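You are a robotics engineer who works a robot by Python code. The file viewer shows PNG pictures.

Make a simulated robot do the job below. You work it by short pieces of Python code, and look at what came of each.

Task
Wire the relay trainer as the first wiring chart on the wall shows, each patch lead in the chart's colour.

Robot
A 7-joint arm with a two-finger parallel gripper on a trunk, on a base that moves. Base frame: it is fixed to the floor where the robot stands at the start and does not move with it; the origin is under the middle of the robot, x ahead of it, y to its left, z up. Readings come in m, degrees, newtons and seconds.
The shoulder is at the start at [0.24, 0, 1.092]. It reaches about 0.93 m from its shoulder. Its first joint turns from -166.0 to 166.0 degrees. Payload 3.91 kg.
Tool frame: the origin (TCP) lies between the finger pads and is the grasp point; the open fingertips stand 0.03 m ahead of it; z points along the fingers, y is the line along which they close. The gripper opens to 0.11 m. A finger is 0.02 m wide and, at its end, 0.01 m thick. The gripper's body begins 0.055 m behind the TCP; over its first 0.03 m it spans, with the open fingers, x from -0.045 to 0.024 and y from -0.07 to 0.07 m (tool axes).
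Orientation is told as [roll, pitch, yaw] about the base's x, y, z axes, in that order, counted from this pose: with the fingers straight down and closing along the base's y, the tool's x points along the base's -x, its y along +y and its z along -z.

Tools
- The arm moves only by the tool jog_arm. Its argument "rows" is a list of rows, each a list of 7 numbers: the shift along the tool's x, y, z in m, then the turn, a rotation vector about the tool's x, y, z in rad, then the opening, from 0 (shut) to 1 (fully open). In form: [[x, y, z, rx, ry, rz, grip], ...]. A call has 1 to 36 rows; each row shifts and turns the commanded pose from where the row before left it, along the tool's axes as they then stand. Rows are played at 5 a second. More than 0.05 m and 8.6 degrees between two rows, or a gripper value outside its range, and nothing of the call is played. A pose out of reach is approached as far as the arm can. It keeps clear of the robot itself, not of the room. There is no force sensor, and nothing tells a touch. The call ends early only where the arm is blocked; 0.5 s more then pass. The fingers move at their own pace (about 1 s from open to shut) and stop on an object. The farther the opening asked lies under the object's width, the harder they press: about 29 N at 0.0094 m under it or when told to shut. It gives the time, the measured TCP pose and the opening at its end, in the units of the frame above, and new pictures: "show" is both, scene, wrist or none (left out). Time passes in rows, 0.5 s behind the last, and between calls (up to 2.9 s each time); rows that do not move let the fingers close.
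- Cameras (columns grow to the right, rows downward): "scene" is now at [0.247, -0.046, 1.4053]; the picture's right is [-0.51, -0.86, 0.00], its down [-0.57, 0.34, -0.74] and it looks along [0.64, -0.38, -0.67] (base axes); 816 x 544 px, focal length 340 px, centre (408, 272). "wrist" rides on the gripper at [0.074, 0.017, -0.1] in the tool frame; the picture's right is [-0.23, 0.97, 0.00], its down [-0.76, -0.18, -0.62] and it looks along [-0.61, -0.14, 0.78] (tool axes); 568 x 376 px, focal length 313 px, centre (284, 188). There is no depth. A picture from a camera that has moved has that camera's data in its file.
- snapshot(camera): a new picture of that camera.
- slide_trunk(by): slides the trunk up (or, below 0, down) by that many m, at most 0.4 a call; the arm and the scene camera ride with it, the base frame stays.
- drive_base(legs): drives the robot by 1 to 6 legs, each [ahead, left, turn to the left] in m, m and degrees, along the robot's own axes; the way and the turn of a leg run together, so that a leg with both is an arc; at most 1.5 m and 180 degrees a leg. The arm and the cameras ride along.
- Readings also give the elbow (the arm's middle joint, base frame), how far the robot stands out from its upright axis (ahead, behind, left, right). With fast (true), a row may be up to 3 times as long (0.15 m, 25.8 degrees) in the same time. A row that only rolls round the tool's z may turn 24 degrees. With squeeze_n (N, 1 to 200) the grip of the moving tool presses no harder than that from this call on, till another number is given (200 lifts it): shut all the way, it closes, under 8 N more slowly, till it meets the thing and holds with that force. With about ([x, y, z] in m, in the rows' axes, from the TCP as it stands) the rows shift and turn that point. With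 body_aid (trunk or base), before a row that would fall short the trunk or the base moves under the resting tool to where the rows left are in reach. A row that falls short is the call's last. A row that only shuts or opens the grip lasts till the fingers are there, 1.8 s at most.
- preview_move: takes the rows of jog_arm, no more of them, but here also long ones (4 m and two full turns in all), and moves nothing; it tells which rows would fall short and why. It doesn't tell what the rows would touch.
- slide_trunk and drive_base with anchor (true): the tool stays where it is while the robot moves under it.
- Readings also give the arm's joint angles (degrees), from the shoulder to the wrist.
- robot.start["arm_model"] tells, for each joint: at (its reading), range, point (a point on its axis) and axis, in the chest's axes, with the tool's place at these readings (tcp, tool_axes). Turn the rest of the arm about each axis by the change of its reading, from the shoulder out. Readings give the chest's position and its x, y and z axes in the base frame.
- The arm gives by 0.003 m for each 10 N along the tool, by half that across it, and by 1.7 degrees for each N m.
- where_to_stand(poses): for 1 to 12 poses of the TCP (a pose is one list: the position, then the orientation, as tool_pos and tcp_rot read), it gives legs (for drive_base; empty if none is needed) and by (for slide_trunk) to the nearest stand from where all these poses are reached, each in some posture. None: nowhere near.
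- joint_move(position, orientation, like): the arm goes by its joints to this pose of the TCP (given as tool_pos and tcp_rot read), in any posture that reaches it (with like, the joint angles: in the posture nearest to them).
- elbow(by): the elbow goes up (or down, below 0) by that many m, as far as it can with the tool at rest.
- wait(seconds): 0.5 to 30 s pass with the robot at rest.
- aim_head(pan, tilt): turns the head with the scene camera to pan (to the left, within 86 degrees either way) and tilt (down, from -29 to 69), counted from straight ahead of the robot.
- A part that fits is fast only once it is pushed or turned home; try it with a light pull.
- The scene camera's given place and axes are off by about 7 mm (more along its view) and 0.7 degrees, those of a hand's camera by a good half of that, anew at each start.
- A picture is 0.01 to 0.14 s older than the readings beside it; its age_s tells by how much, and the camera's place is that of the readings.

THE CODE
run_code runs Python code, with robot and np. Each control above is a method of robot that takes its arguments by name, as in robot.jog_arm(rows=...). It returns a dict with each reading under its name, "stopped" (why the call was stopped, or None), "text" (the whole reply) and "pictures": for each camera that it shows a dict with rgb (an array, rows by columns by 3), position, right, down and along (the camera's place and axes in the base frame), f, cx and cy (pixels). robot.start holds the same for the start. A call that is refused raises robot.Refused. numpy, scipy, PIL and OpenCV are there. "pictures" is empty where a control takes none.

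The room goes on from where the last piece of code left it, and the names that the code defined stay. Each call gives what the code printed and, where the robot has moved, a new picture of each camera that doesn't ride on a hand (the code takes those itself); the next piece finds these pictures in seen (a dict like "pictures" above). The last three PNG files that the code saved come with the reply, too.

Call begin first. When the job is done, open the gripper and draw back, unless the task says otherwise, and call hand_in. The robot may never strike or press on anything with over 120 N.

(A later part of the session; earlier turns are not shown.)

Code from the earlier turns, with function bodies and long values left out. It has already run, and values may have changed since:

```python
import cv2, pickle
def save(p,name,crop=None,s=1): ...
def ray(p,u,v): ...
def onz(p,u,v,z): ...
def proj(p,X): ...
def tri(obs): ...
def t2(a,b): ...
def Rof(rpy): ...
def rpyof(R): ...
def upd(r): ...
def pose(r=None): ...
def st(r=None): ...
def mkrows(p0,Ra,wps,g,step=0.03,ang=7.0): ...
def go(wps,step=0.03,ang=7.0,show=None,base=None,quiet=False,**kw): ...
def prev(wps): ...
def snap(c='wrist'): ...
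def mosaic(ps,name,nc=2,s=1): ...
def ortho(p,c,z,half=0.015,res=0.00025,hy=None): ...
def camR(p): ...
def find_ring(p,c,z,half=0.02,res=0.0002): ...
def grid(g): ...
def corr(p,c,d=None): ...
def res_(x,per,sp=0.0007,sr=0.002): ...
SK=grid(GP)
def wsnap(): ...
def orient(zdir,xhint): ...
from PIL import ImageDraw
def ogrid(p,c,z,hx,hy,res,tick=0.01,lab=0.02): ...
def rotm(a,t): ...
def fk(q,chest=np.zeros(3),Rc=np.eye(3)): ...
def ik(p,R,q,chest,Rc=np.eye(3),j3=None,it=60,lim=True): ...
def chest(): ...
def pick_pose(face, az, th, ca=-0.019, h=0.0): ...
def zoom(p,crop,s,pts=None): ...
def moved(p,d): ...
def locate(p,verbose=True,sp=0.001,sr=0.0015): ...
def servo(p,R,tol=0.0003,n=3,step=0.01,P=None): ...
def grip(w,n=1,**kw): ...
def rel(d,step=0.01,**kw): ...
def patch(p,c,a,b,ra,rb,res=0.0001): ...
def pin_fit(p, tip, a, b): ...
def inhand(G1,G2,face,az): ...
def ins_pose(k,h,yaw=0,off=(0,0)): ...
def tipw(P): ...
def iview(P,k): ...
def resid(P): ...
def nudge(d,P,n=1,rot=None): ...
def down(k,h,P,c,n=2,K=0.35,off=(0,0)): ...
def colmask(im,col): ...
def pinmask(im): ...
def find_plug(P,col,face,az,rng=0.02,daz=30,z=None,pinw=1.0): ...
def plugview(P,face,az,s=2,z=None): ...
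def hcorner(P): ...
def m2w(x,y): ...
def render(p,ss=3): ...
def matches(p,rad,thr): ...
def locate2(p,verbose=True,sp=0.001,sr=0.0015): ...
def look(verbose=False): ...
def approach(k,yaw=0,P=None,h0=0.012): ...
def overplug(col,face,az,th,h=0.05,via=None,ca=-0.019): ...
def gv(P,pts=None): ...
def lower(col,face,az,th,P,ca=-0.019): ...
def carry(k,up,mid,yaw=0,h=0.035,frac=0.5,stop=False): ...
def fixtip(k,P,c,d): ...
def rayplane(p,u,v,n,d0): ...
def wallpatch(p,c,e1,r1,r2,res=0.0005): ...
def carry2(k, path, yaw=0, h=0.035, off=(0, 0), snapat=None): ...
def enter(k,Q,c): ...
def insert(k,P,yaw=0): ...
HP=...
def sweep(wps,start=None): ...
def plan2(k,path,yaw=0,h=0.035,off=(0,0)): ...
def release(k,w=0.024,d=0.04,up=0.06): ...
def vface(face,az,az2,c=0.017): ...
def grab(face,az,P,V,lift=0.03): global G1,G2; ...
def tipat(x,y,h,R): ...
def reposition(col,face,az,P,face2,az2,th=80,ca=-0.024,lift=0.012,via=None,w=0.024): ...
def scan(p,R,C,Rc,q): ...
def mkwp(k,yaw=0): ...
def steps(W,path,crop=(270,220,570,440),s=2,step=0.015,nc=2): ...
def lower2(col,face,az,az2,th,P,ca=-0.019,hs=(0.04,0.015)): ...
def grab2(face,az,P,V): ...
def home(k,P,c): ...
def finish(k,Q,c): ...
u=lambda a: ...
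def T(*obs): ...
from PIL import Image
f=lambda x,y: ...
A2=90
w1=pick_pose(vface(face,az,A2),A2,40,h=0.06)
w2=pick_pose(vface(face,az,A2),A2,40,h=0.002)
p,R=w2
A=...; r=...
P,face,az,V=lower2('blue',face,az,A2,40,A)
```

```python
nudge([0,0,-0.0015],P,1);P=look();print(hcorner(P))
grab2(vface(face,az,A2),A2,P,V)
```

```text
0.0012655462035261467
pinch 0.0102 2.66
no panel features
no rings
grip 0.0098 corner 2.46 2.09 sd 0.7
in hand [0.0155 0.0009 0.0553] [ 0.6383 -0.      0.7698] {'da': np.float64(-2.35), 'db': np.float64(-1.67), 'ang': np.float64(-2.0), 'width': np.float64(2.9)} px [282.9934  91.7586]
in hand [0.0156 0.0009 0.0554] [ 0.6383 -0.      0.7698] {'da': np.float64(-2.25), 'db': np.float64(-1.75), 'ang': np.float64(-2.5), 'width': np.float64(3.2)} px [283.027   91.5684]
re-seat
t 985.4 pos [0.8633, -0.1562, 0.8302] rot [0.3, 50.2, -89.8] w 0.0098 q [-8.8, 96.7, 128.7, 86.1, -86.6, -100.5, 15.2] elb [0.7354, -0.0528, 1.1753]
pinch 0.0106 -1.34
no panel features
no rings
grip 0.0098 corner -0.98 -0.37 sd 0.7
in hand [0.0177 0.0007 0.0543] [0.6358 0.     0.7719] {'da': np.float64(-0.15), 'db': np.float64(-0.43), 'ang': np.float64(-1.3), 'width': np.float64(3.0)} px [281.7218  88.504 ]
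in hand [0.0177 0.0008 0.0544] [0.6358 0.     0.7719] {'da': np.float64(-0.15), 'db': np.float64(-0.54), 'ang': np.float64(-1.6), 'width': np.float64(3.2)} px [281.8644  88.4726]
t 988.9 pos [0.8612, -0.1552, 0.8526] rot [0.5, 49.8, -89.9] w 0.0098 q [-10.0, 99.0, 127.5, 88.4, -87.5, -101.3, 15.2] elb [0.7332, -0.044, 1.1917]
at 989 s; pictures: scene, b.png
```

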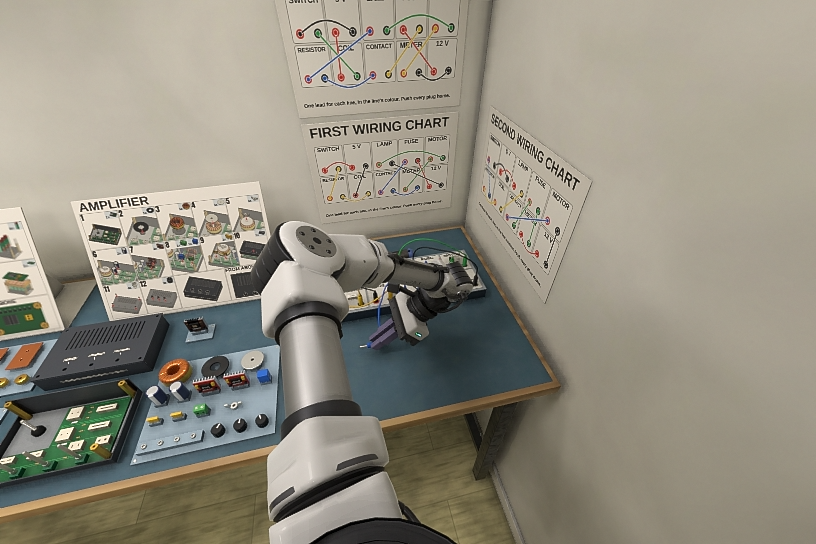

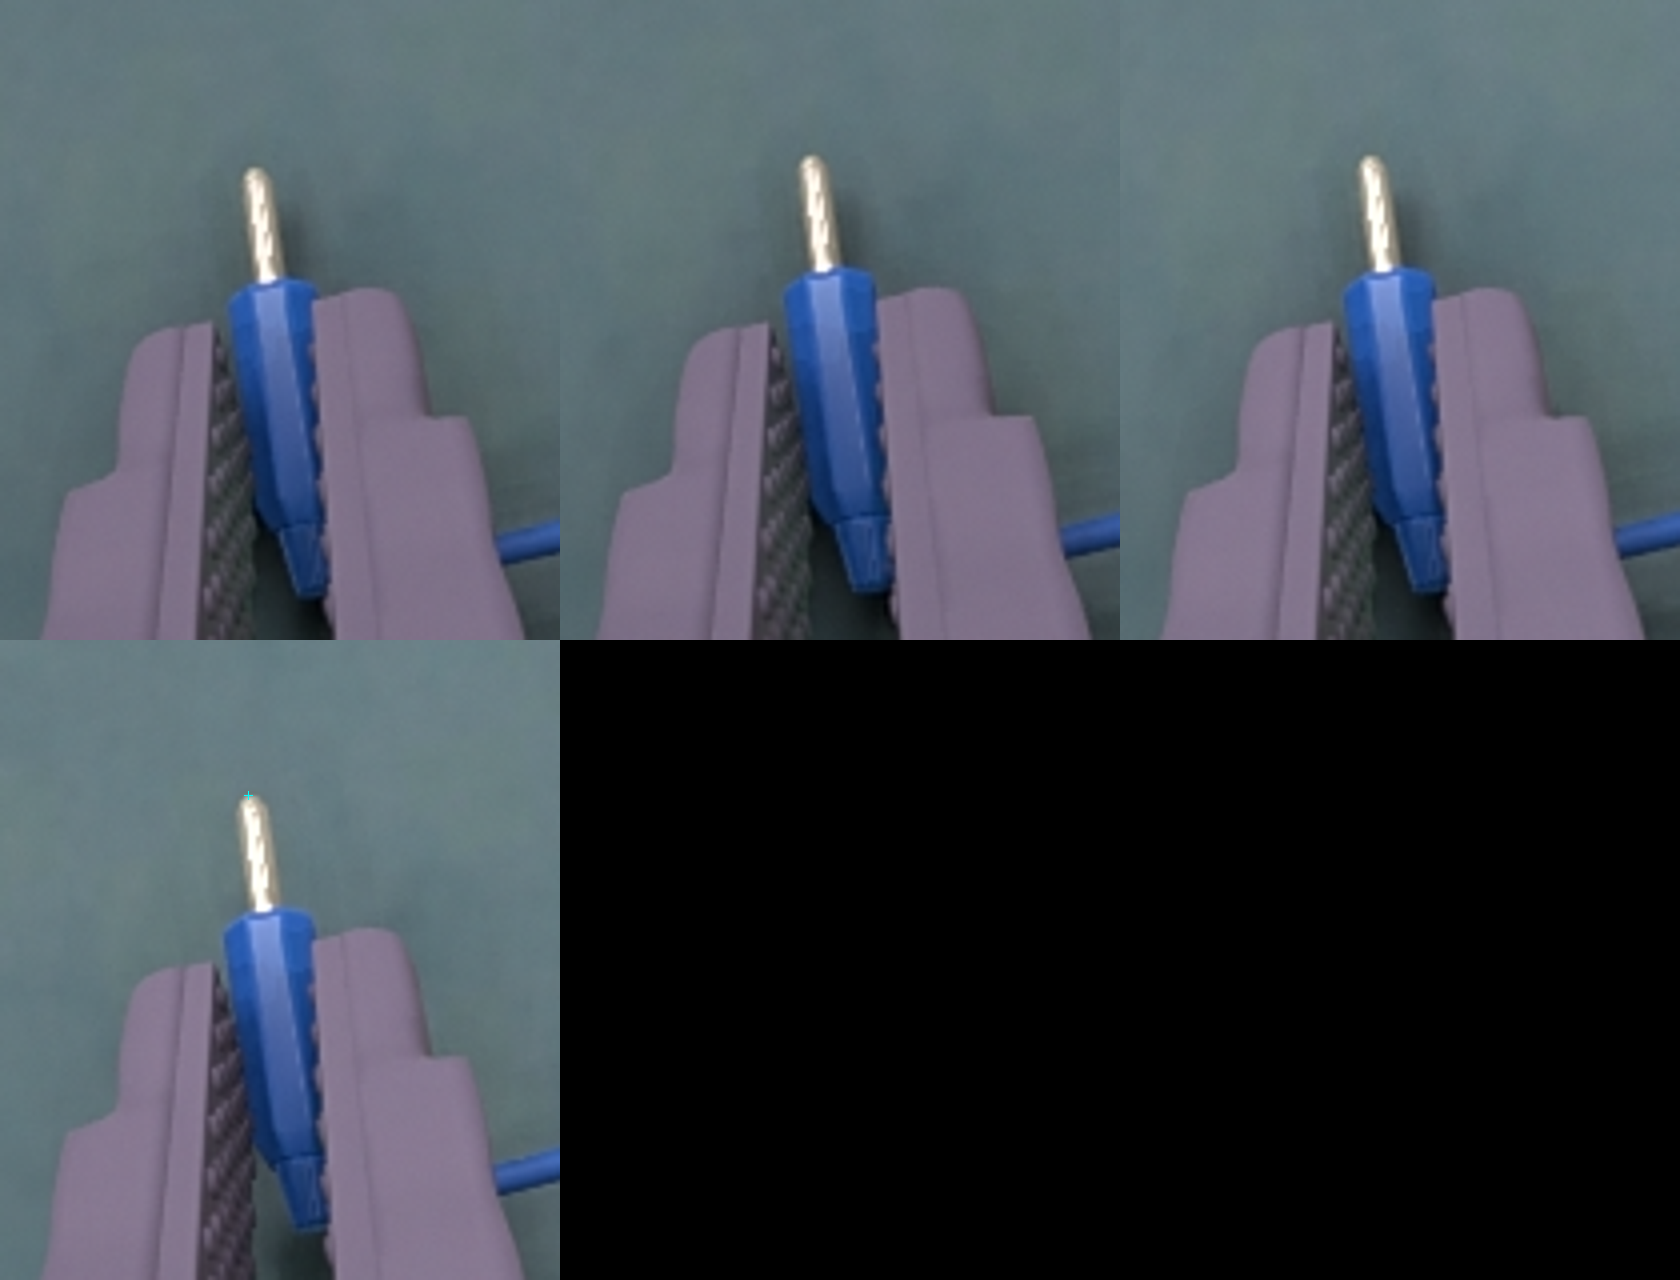

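```python
path=[([0.868,-0.2,0.89],0.15),([0.885,-0.29,0.935],0.6),([0.935,-0.35,0.94],0.97)]
plan2('F7',path,0)
W=mkwp('F7',0)
steps(W,path,crop=(300,210,540,390),s=3,step=0.012)
B=look(True);save(B,'b.png',s=2)
```

```text
max x 0.963 min y -0.425 min z 0.852 max y by poster None
every row is in reach
t 990.5 pos [0.8644, -0.1965, 0.9082] rot [11.5, 38.3, -71.4] w 0.0098 q [-12.5, 104.6, 118.7, 91.1, -93.9, -100.0, 2.6] elb [0.7279, -0.0339, 1.2284]
t 992.7 pos [0.8669, -0.2832, 0.9462] rot [18.7, -5.1, -36.6] w 0.0098 q [-19.3, 107.0, 107.3, 103.1, -86.2, -79.7, -47.7] elb [0.7163, 0.0026, 1.2528]
t 994.6 pos [0.9139, -0.35, 0.9392] rot [2.3, -37.6, -3.4] w 0.0098 q [-15.8, 102.2, 108.4, 104.4, -57.8, -71.2, -96.6] elb [0.7232, -0.0155, 1.2219]
8 of 8 features; corr [-0.17 -0.67  0.77  0.45  1.06 -0.07] sd [0.2  0.24 0.31]
at 995 s; pictures: scene, a.png, b.png
```

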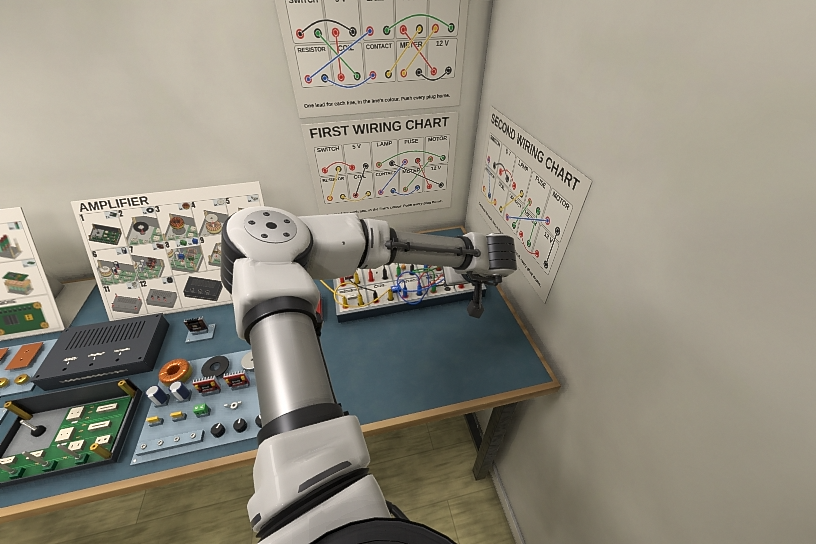

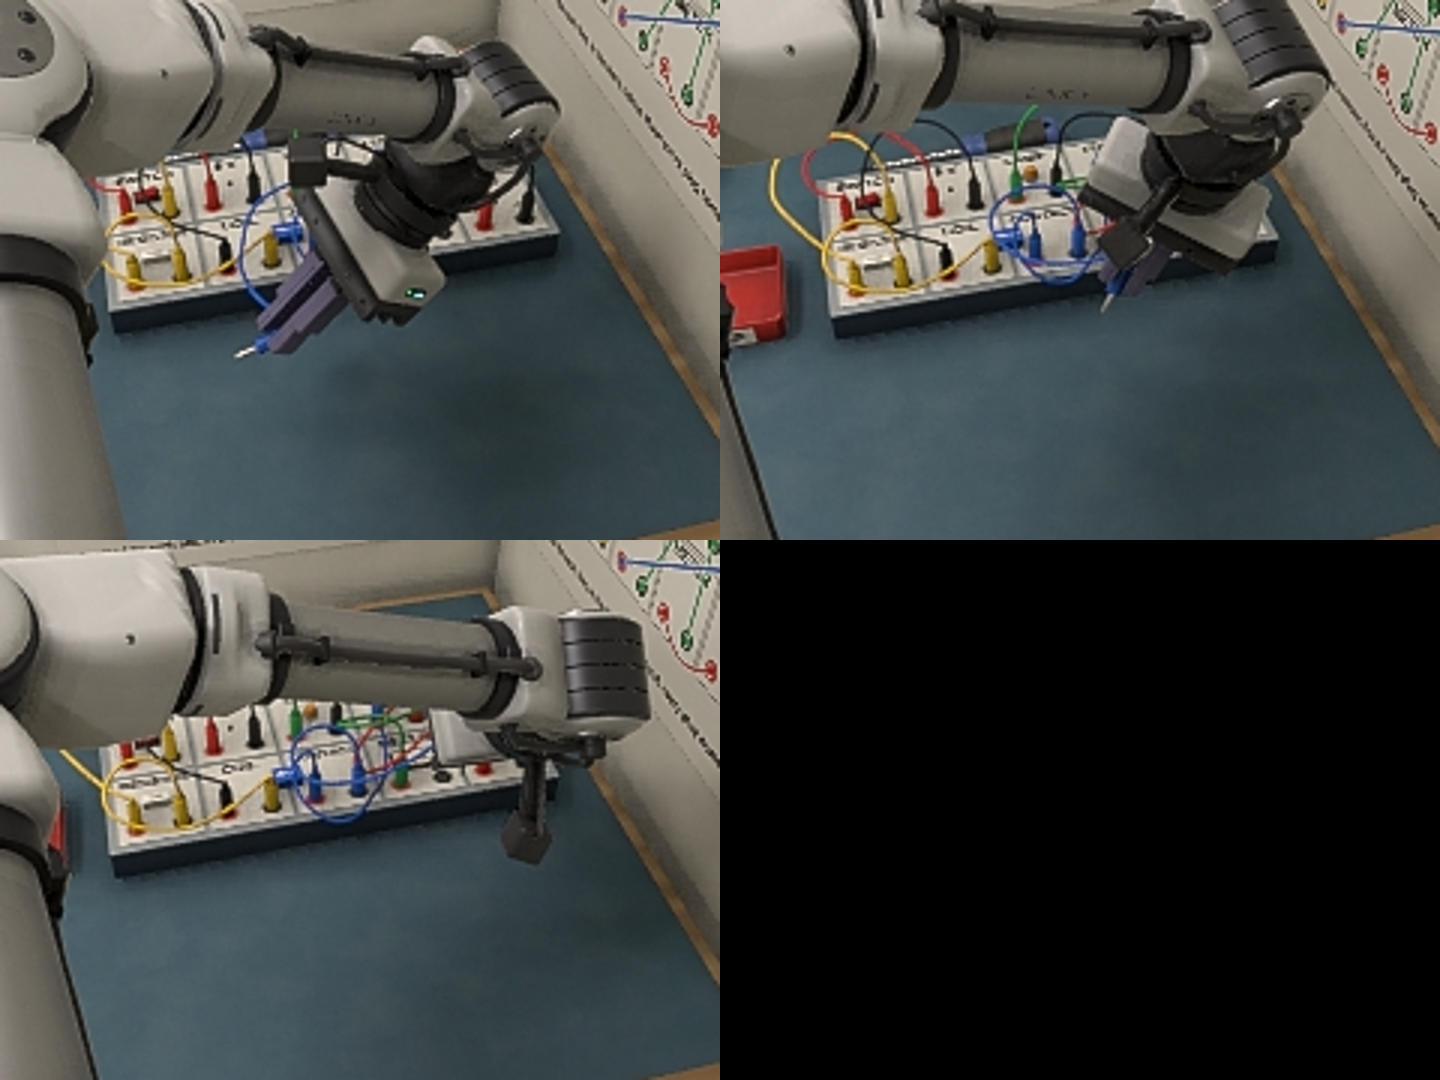

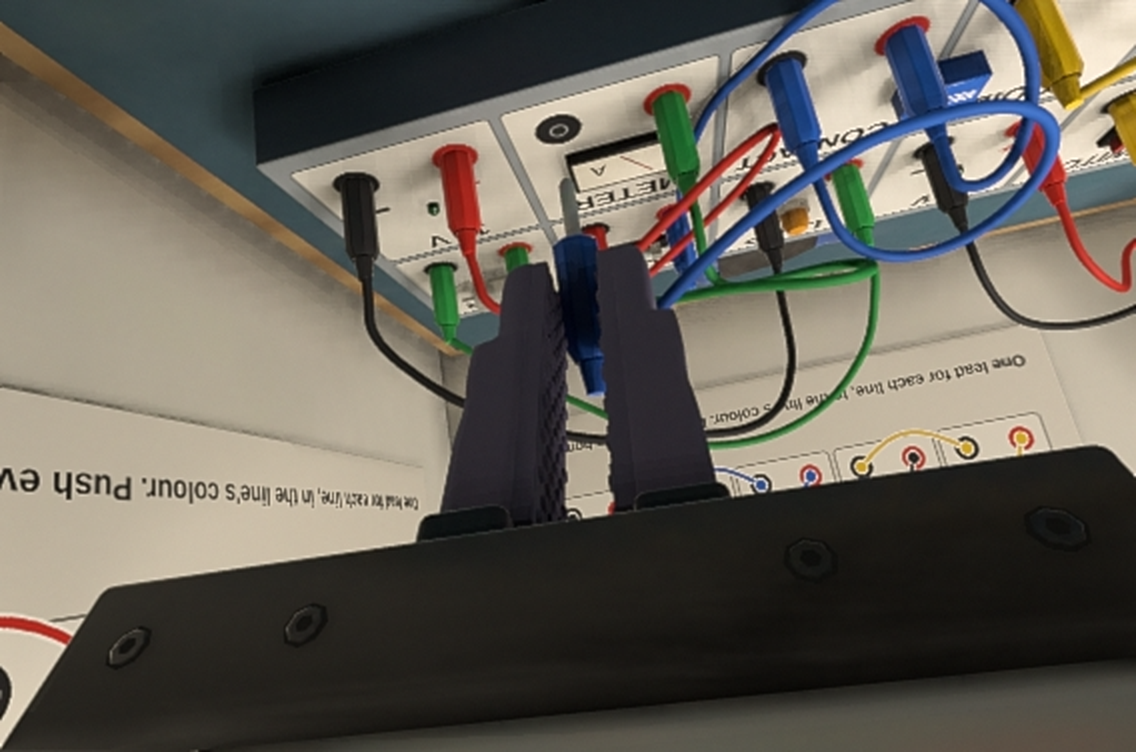

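```python
go([ins_pose('F7',0.04,0,off=(-0.015,0)),ins_pose('F7',0.022,0)],step=0.012);B=look(True);save(B,'b.png',s=2)
```

```text
t 996.0 pos [0.9637, -0.3525, 0.9112] rot [0.4, -39.5, -0.6] w 0.0098 q [-13.5, 97.4, 110.6, 94.7, -53.4, -67.0, -95.0] elb [0.7352, -0.029, 1.1941]
7 of 7 features; corr [ 0.27  0.02  0.11 -0.36 -0.54 -0.46] sd [0.14 0.17 0.21]
at 996 s; pictures: scene, b.png
```

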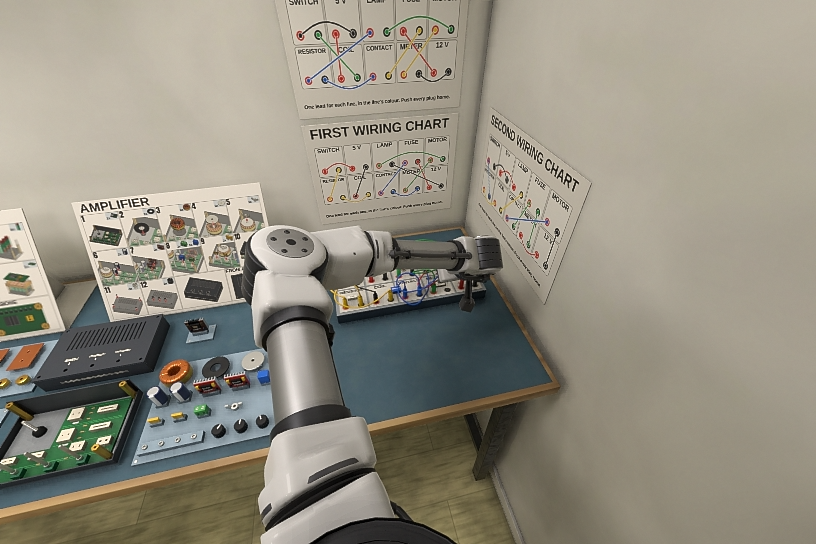

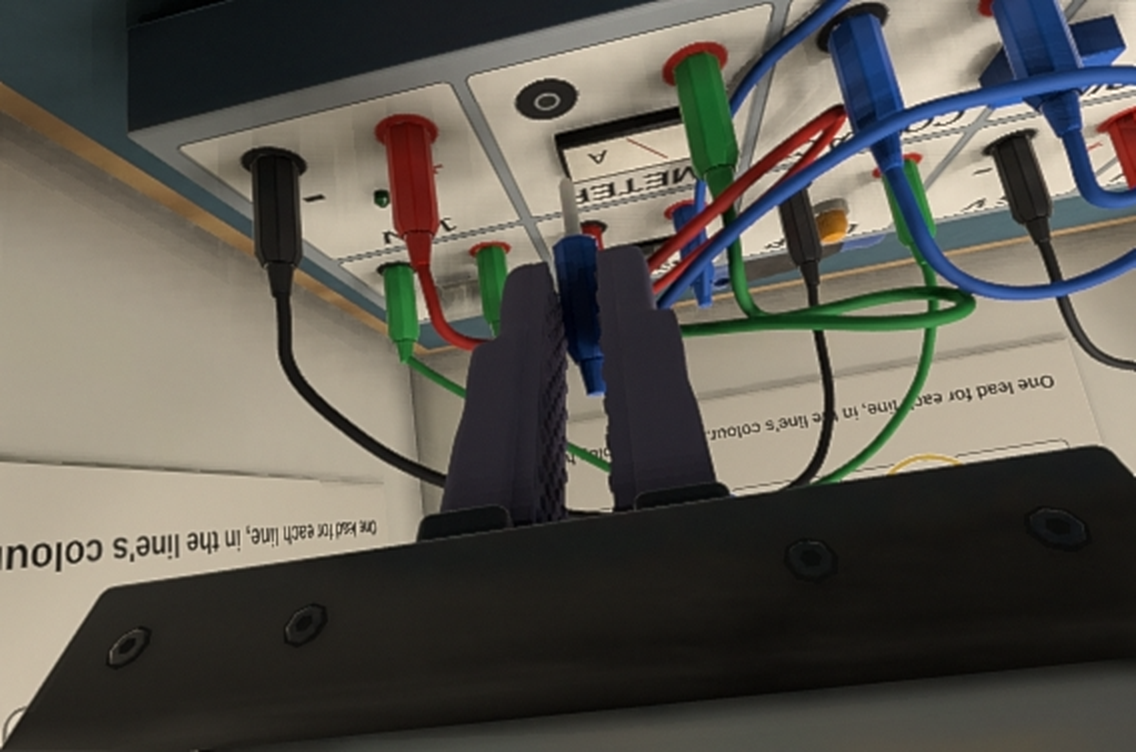

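```python
Q,c,ok=insert('F7',B,0);print(ok)
```

```text
tip at [-0.26  1.14 11.98] axis [-0.13 -0.15] 5
h 7.0: tip at [ 0.18 -1.7   6.26] cmd [0. 0. 7.] axis [-0.09 -0.15] 3 rings, w 0.0098
h 3.0: tip at [-0.47 -0.04  3.07] cmd [0. 0. 3.] axis [-0.06 -0.11] 3 rings, w 0.0098
h -4.0: tip at [ 1.14 -0.14 -4.57] cmd [ 0.  0. -4.] axis [ 0.05 -0.1 ] 3 rings, w 0.0098
h -11.0: tip at [ 1.02 -0.14 -9.68] cmd [  0.   0. -11.] axis [ 0.13 -0.07] 4 rings, w 0.0098
h -17.0: tip at [  1.61  -0.27 -13.09] cmd [  0.   0. -17.] axis [ 0.42 -0.07] 3 rings, w 0.0098
h -21.5: tip at [  1.58  -0.52 -17.12] cmd [  0.    0.  -21.5] axis [ 0.52 -0.08] 0 rings, w 0.0098
h -23.8: tip at [ -0.87   0.95 -18.3 ] cmd [  0.    0.  -23.8] axis [ 0.6  -0.12] 0 rings, w 0.0098
h -25.8: tip at [ -0.6   -0.17 -18.94] cmd [  0.    0.  -25.8] axis [ 0.87 -0.07] 0 rings, w 0.0098
h -27.7: tip at [ -0.63  -0.17 -18.9 ] cmd [  0.    0.  -27.7] axis [ 0.93 -0.07] 0 rings, w 0.0098
h -19.7: tip at [ -0.87   0.71 -17.94] cmd [  0.    0.  -19.7] axis [ 0.56 -0.01] 0 rings, w 0.0098
home
True
at 1005 s; pictures: scene, b.png, c.png
```

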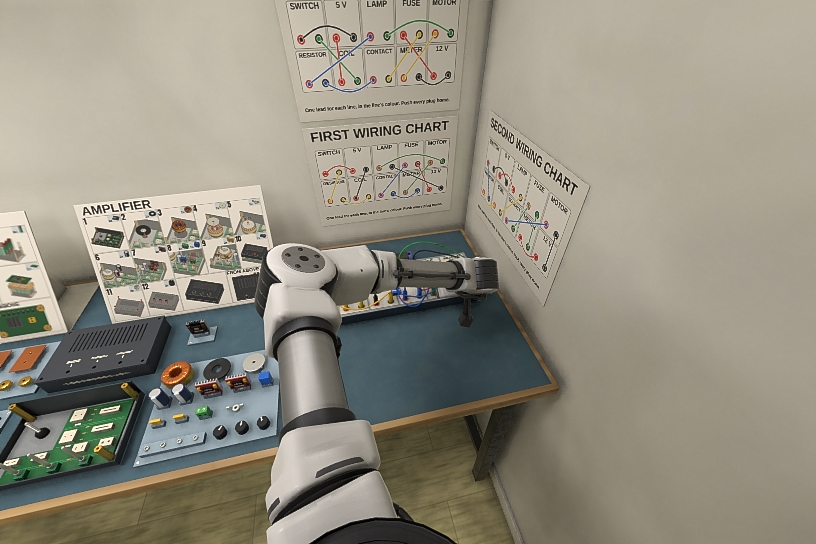

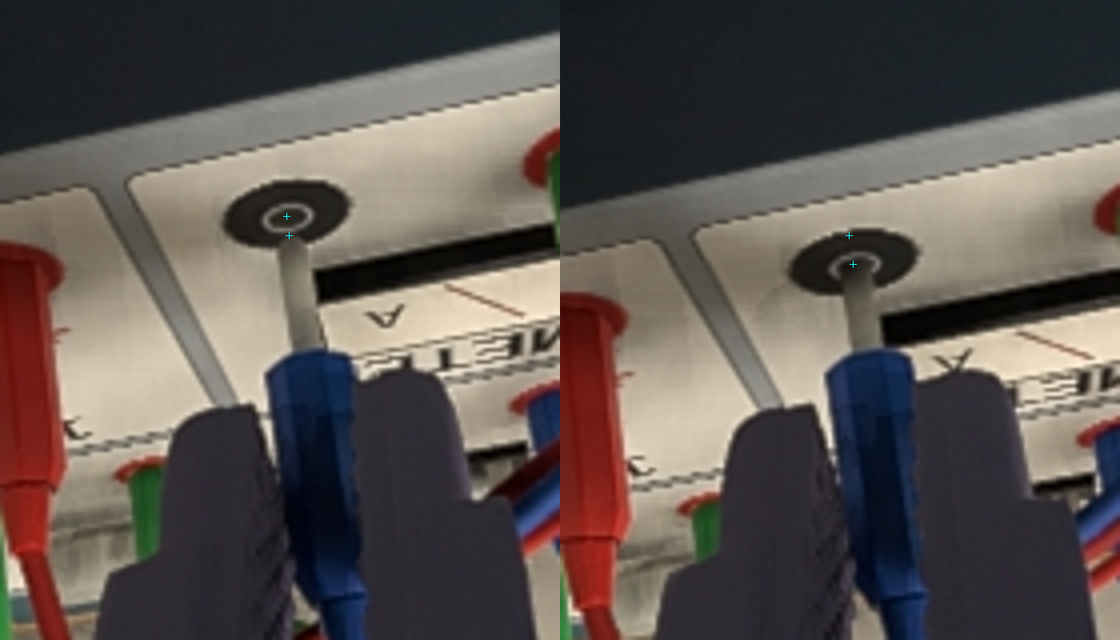

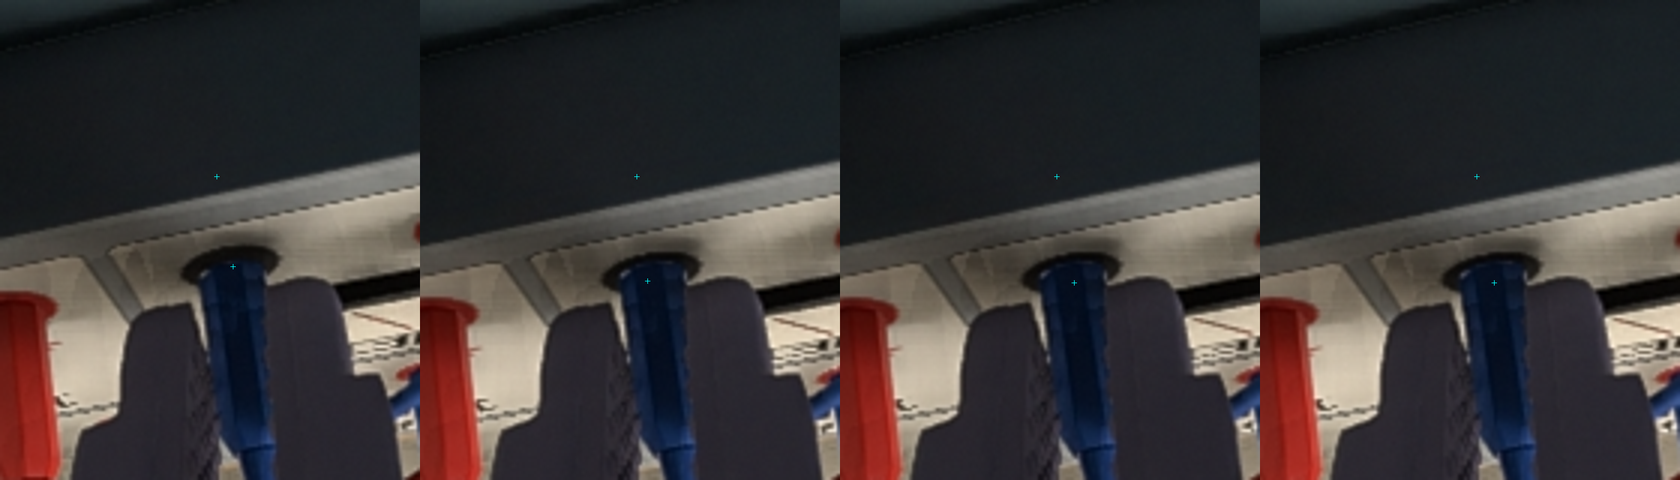

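```python
A,B=release('F7',w=0.021)
```

```text
t 1008.5 pos [0.9232, -0.3531, 0.9619] rot [-0.1, -39.4, 0.2] w 0.0209 q [-16.3, 101.6, 105.1, 103.5, -57.0, -73.5, -97.1] elb [0.7278, -0.0144, 1.2219]
at 1008 s; pictures: scene, a.png
```

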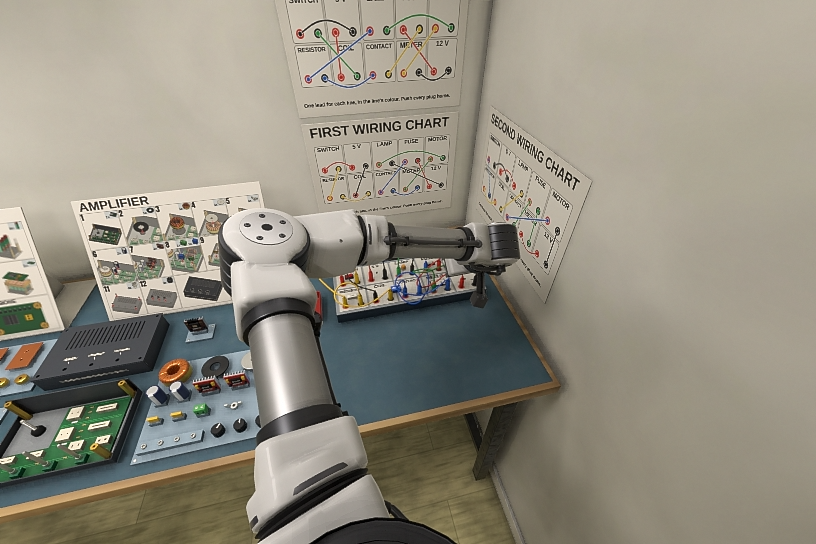

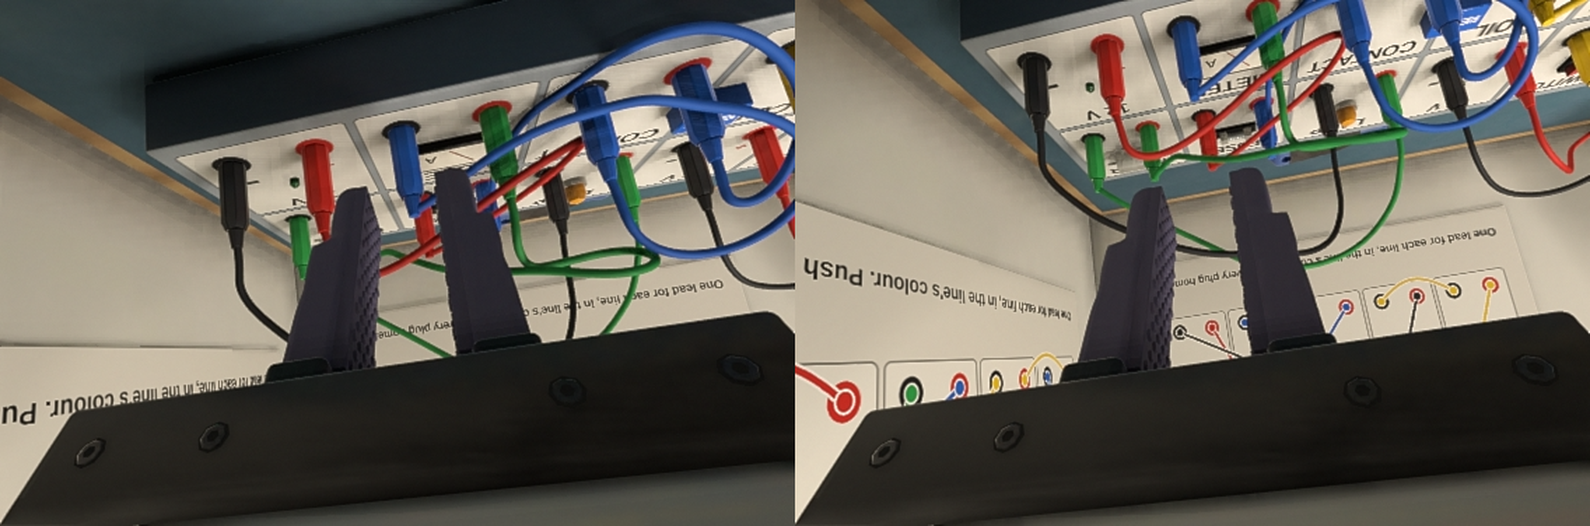

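```python
go([([0.90,-0.33,1.0],Rof([0,-25,0]))]);grip(0.11,3)
VV=[]
for y in (-0.35,-0.25,-0.15):
    go([([0.93,y,0.975],Rof([0,-15,-8]))]);VV.append(look(True))
up=lambda P,s=2.5:np.array(Image.fromarray(P['rgb'][:290]).rotate(180).resize((int(568*s),int(290*s)),Image.LANCZOS))
for P,n in zip(VV,'abc'):Image.fromarray(up(P)).save(n+'.png')
```

```text
t 1009.5 pos [0.8997, -0.3296, 1.0002] rot [-0.2, -25.2, 0.4] w 0.0209 q [-21.3, 103.5, 97.4, 102.9, -76.2, -76.5, -85.4] elb [0.7169, 0.0163, 1.2408]
t 1012.1 pos [0.9316, -0.3499, 0.9722] rot [0.3, -15.0, -8.7] w 0.1097 q [-15.8, 98.1, 97.0, 87.6, -84.8, -76.9, -64.7] elb [0.7291, -0.0159, 1.2052]
8 of 8 features; corr [ 0.39 -0.19 -0.03  0.1   0.4  -1.52] sd [0.25 0.36 0.27]
t 1013.3 pos [0.929, -0.2501, 0.975] rot [-0.5, -15.1, -7.6] w 0.1097 q [-30.8, 99.9, 96.6, 97.8, -85.9, -74.2, -61.1] elb [0.6972, 0.0731, 1.2145]
15 of 15 features; corr [-0.17 -0.36  0.42 -0.79  0.15  1.22] sd [0.24 0.34 0.25]
t 1014.6 pos [0.9307, -0.1509, 0.9748] rot [0.0, -14.9, -8.2] w 0.1097 q [-43.5, 99.7, 96.0, 102.2, -86.5, -72.9, -52.1] elb [0.6568, 0.1392, 1.2193]
14 of 14 features; corr [ 0.1   0.72  0.74  0.73 -0.51  0.71] sd [0.24 0.3  0.26]
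at 1015 s; pictures: scene, a.png, b.png, c.png
```

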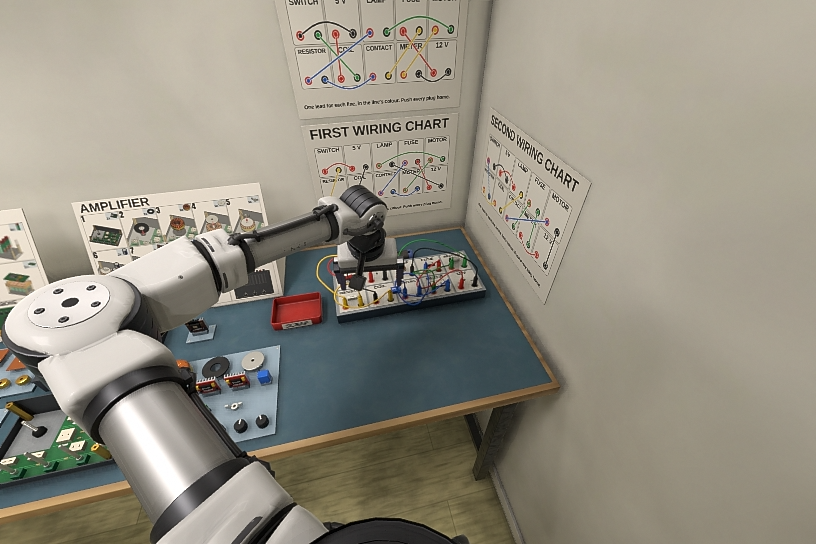

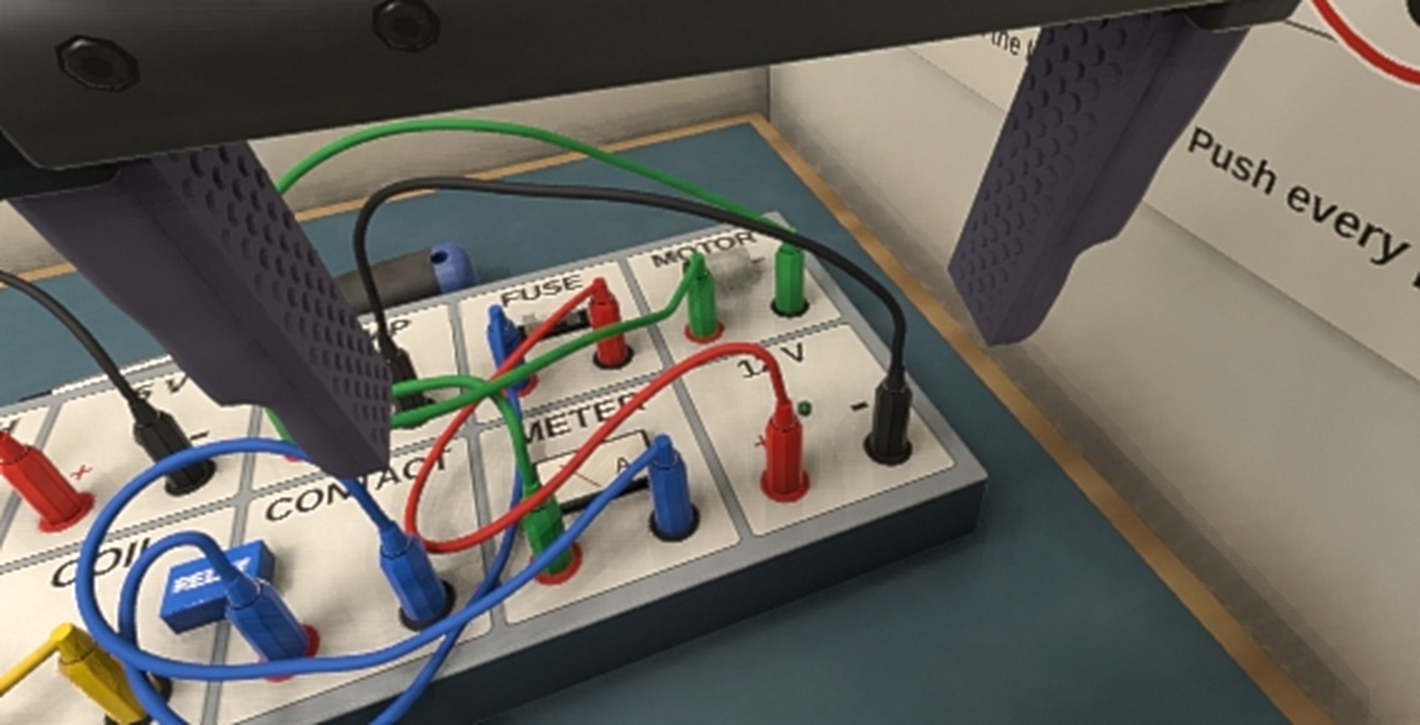

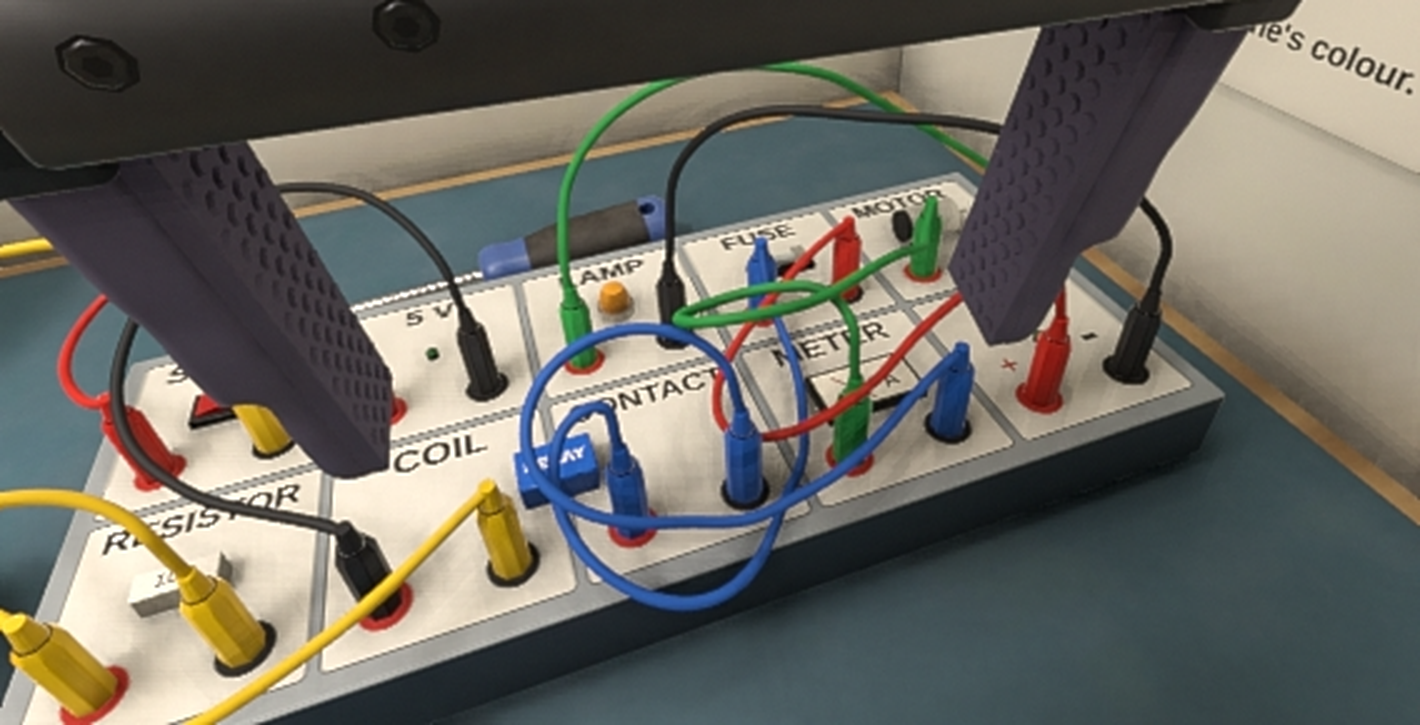

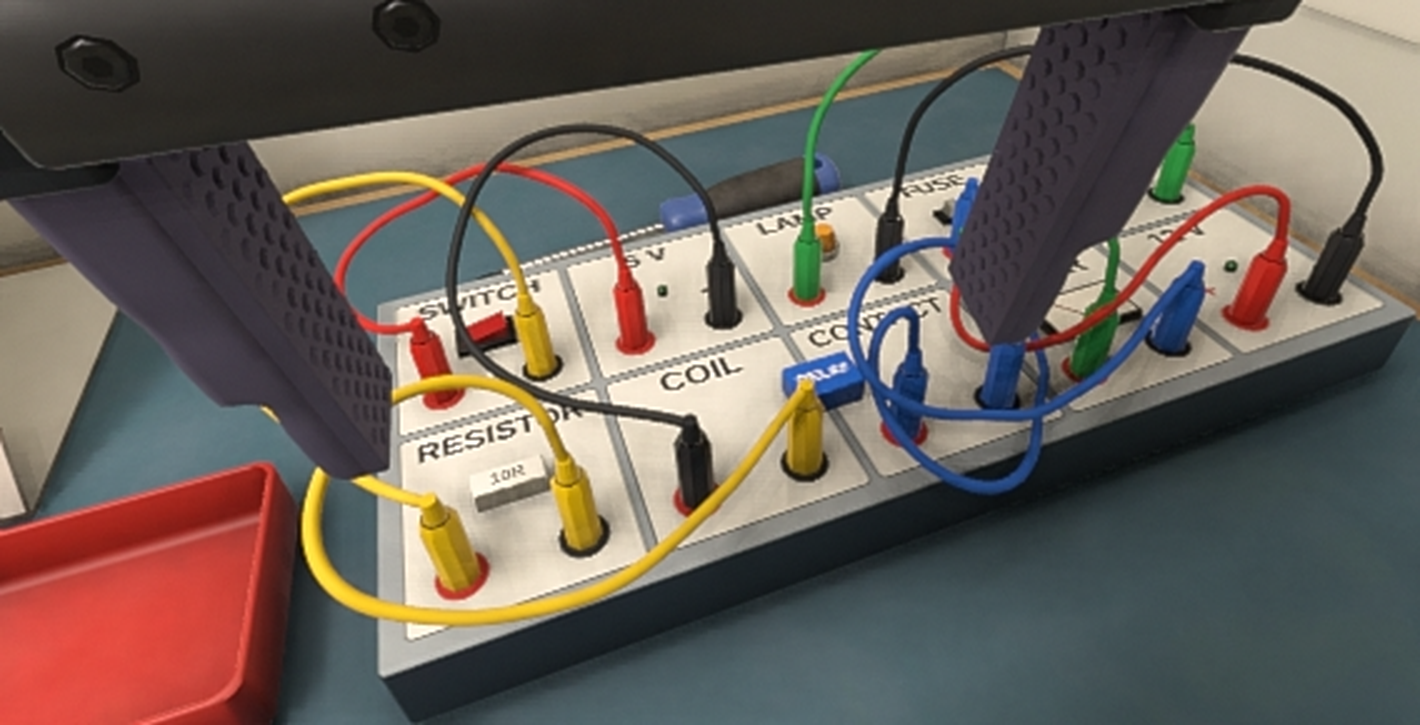

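```python
VL=[]
wps=[([0.905,y,0.925],Rof([0,-32,-8])) for y in (-0.10,-0.17,-0.24,-0.31,-0.38)]
sweep(wps);r=prev(wps)
go([([0.89,-0.12,0.96],Rof([0,-25,-8]))])
for w in wps:
    r=go([w]);VL.append(look(True))
def tile(P,k,sc=7):
    c=SK[k];o=P['position'];d=c-o;d[2]=0;d/=np.linalg.norm(d);b=np.cross([0,0,1.],d)
    us=np.linspace(0.014,-0.014,28*sc);hs=np.linspace(0.046,-0.008,54*sc)
    X=c+us[None,:,None]*b+hs[:,None,None]*np.array([0,0,1.])
    uv=proj(P,X.reshape(-1,3)).reshape(len(hs),len(us),2).astype(np.float32)
    im=cv2.remap(P['rgb'],uv[...,0],uv[...,1],cv2.INTER_CUBIC)
    I=Image.fromarray(im);D=ImageDraw.Draw(I)
    for h in (0,0.028,0.038):
        y=(0.046-h)*1000*sc;D.line([(0,y),(5*sc,y)],fill=(0,255,255));D.line([(23*sc,y),(28*sc,y)],fill=(0,255,255))
    D.text((3,3),k,fill=(255,0,255));return np.array(I)
def best(k,n=0):
    return sorted(VL,key=lambda P:abs(proj(P,SK[k][None])[0][0]-284))[n]
for row,n in (('F','a'),('B','b')):
    T=[tile(best(row+str(i),j),row+str(i),5) for j in (0,1) for i in range(10)]
    Image.fromarray(np.vstack([np.hstack(T[:10]),np.hstack(T[10:])])).save(n+'.png')
```

```text
max x 0.972 min y -0.453 min z 0.949 max y by poster None
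every row is in reach
t 1015.5 pos [0.8884, -0.1215, 0.9601] rot [0.3, -25.2, -7.9] w 0.1097 q [-54.5, 100.0, 98.1, 118.8, -72.2, -65.3, -62.7] elb [0.6116, 0.1909, 1.2165]
t 1016.4 pos [0.9053, -0.0987, 0.9251] rot [0.1, -31.9, -8.3] w 0.1097 q [-57.8, 95.4, 102.5, 119.0, -59.4, -59.4, -63.9] elb [0.5965, 0.2066, 1.1878]
6 of 6 features; corr [ 0.8   0.95 -0.11  0.04  0.99  0.62] sd [0.33 0.28 0.35]
t 1017.4 pos [0.9054, -0.1676, 0.9254] rot [0.3, -32.0, -7.8] w 0.1097 q [-47.8, 93.8, 102.0, 117.7, -56.6, -65.0, -72.4] elb [0.6424, 0.165, 1.1774]
7 of 7 features; corr [ 1.7   0.95  0.18  0.84  2.53 -0.47] sd [0.23 0.29 0.28]
t 1018.5 pos [0.9013, -0.2419, 0.9261] rot [-0.4, -31.8, -8.0] w 0.1097 q [-37.5, 92.7, 101.3, 114.4, -56.2, -68.9, -78.0] elb [0.6831, 0.1125, 1.1714]
10 of 10 features; corr [ 1.19  0.16 -0.17  0.24  2.5   1.32] sd [0.19 0.26 0.26]
t 1019.6 pos [0.9075, -0.3106, 0.9263] rot [0.0, -31.8, -7.7] w 0.1097 q [-26.4, 91.5, 100.4, 108.0, -56.2, -72.8, -81.7] elb [0.7129, 0.0521, 1.1639]
9 of 9 features; corr [0.62 0.71 0.14 1.1  1.86 0.46] sd [0.2  0.27 0.26]
t 1020.7 pos [0.9038, -0.3794, 0.923] rot [-0.2, -32.3, -7.8] w 0.1097 q [-16.1, 90.7, 100.0, 101.3, -56.0, -74.8, -84.8] elb [0.7338, -0.0101, 1.1572]
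5 of 6 features; corr [ 0.19 -0.15 -0.87  0.55  0.13  0.18] sd [0.26 0.31 0.33]
at 1021 s; pictures: scene, a.png, b.png
```

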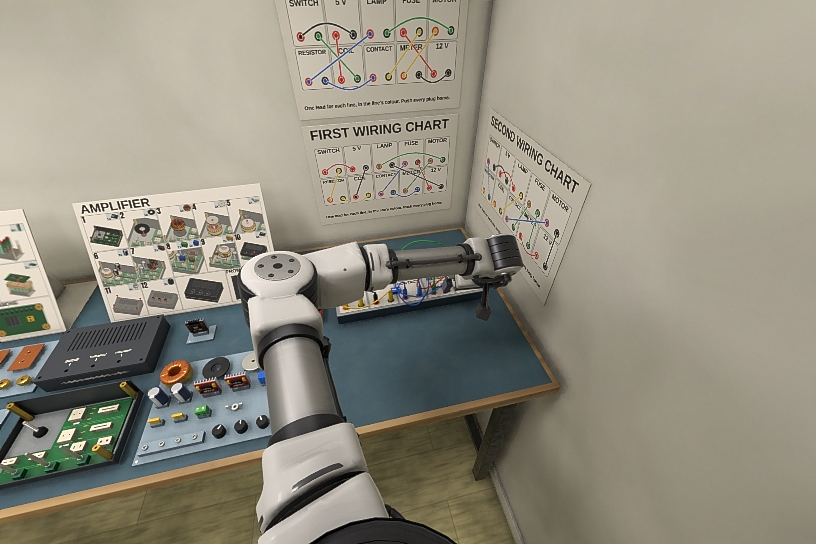

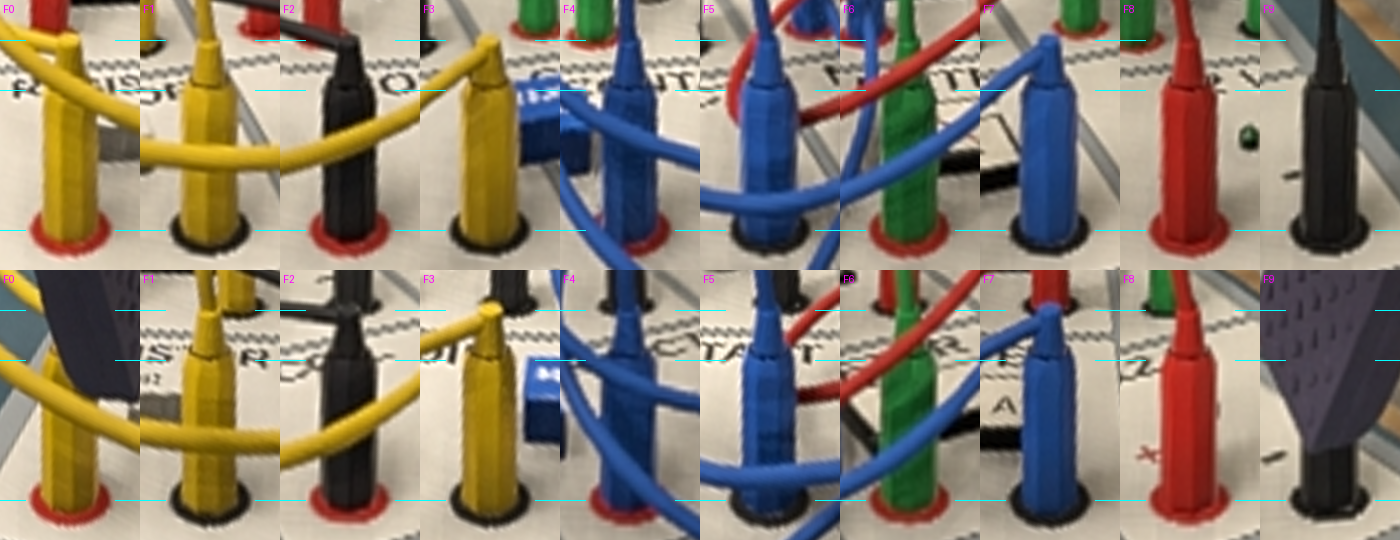

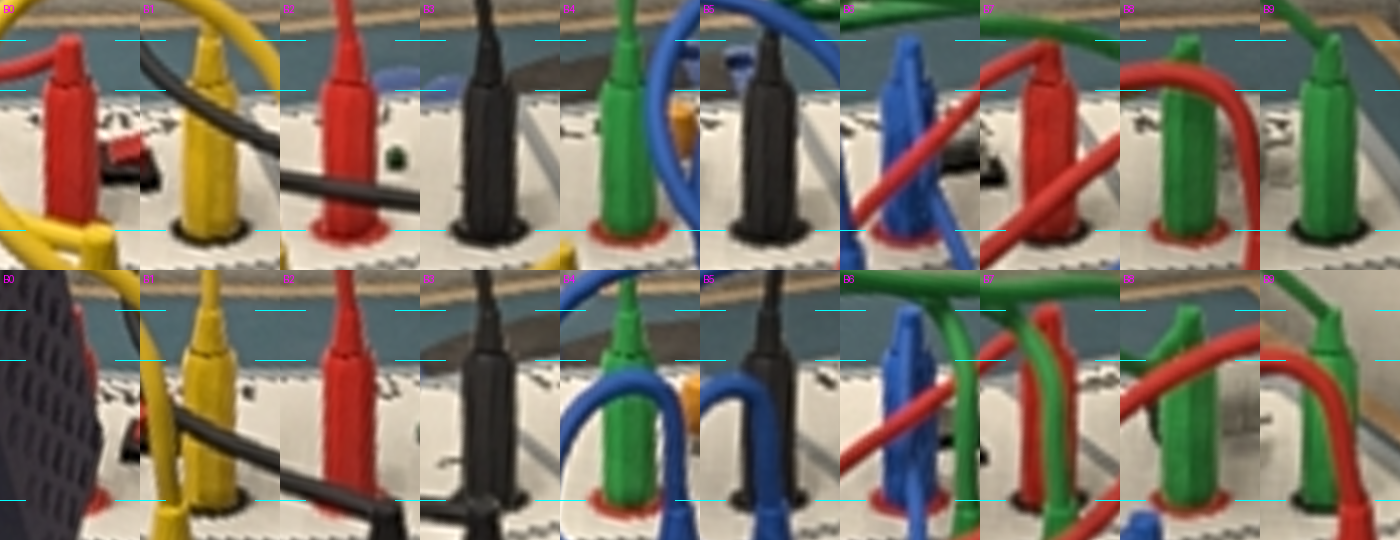

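```python
wps=[([0.88,-0.33,0.99],Rof([0,-32,-8])),([0.95,-0.25,1.12],Rof([0,-50,0])),([1.05,-0.25,1.13],Rof([0,-50,0]))]
sweep(wps);r=prev(wps)
go(wps[:2]);C=wsnap()
Image.fromarray(C['rgb']).rotate(180).resize((1420,940),Image.LANCZOS).save('a.png')
```

```text
max x 1.038 min y -0.452 min z 0.947 max y by poster None
every row is in reach
t 1023.2 pos [0.9519, -0.2507, 1.1205] rot [0.3, -50.0, -0.5] w 0.1097 q [-35.4, 106.0, 86.5, 111.7, -56.5, -77.8, -83.0] elb [0.6764, 0.0909, 1.2588]
at 1023 s; pictures: scene, a.png
```

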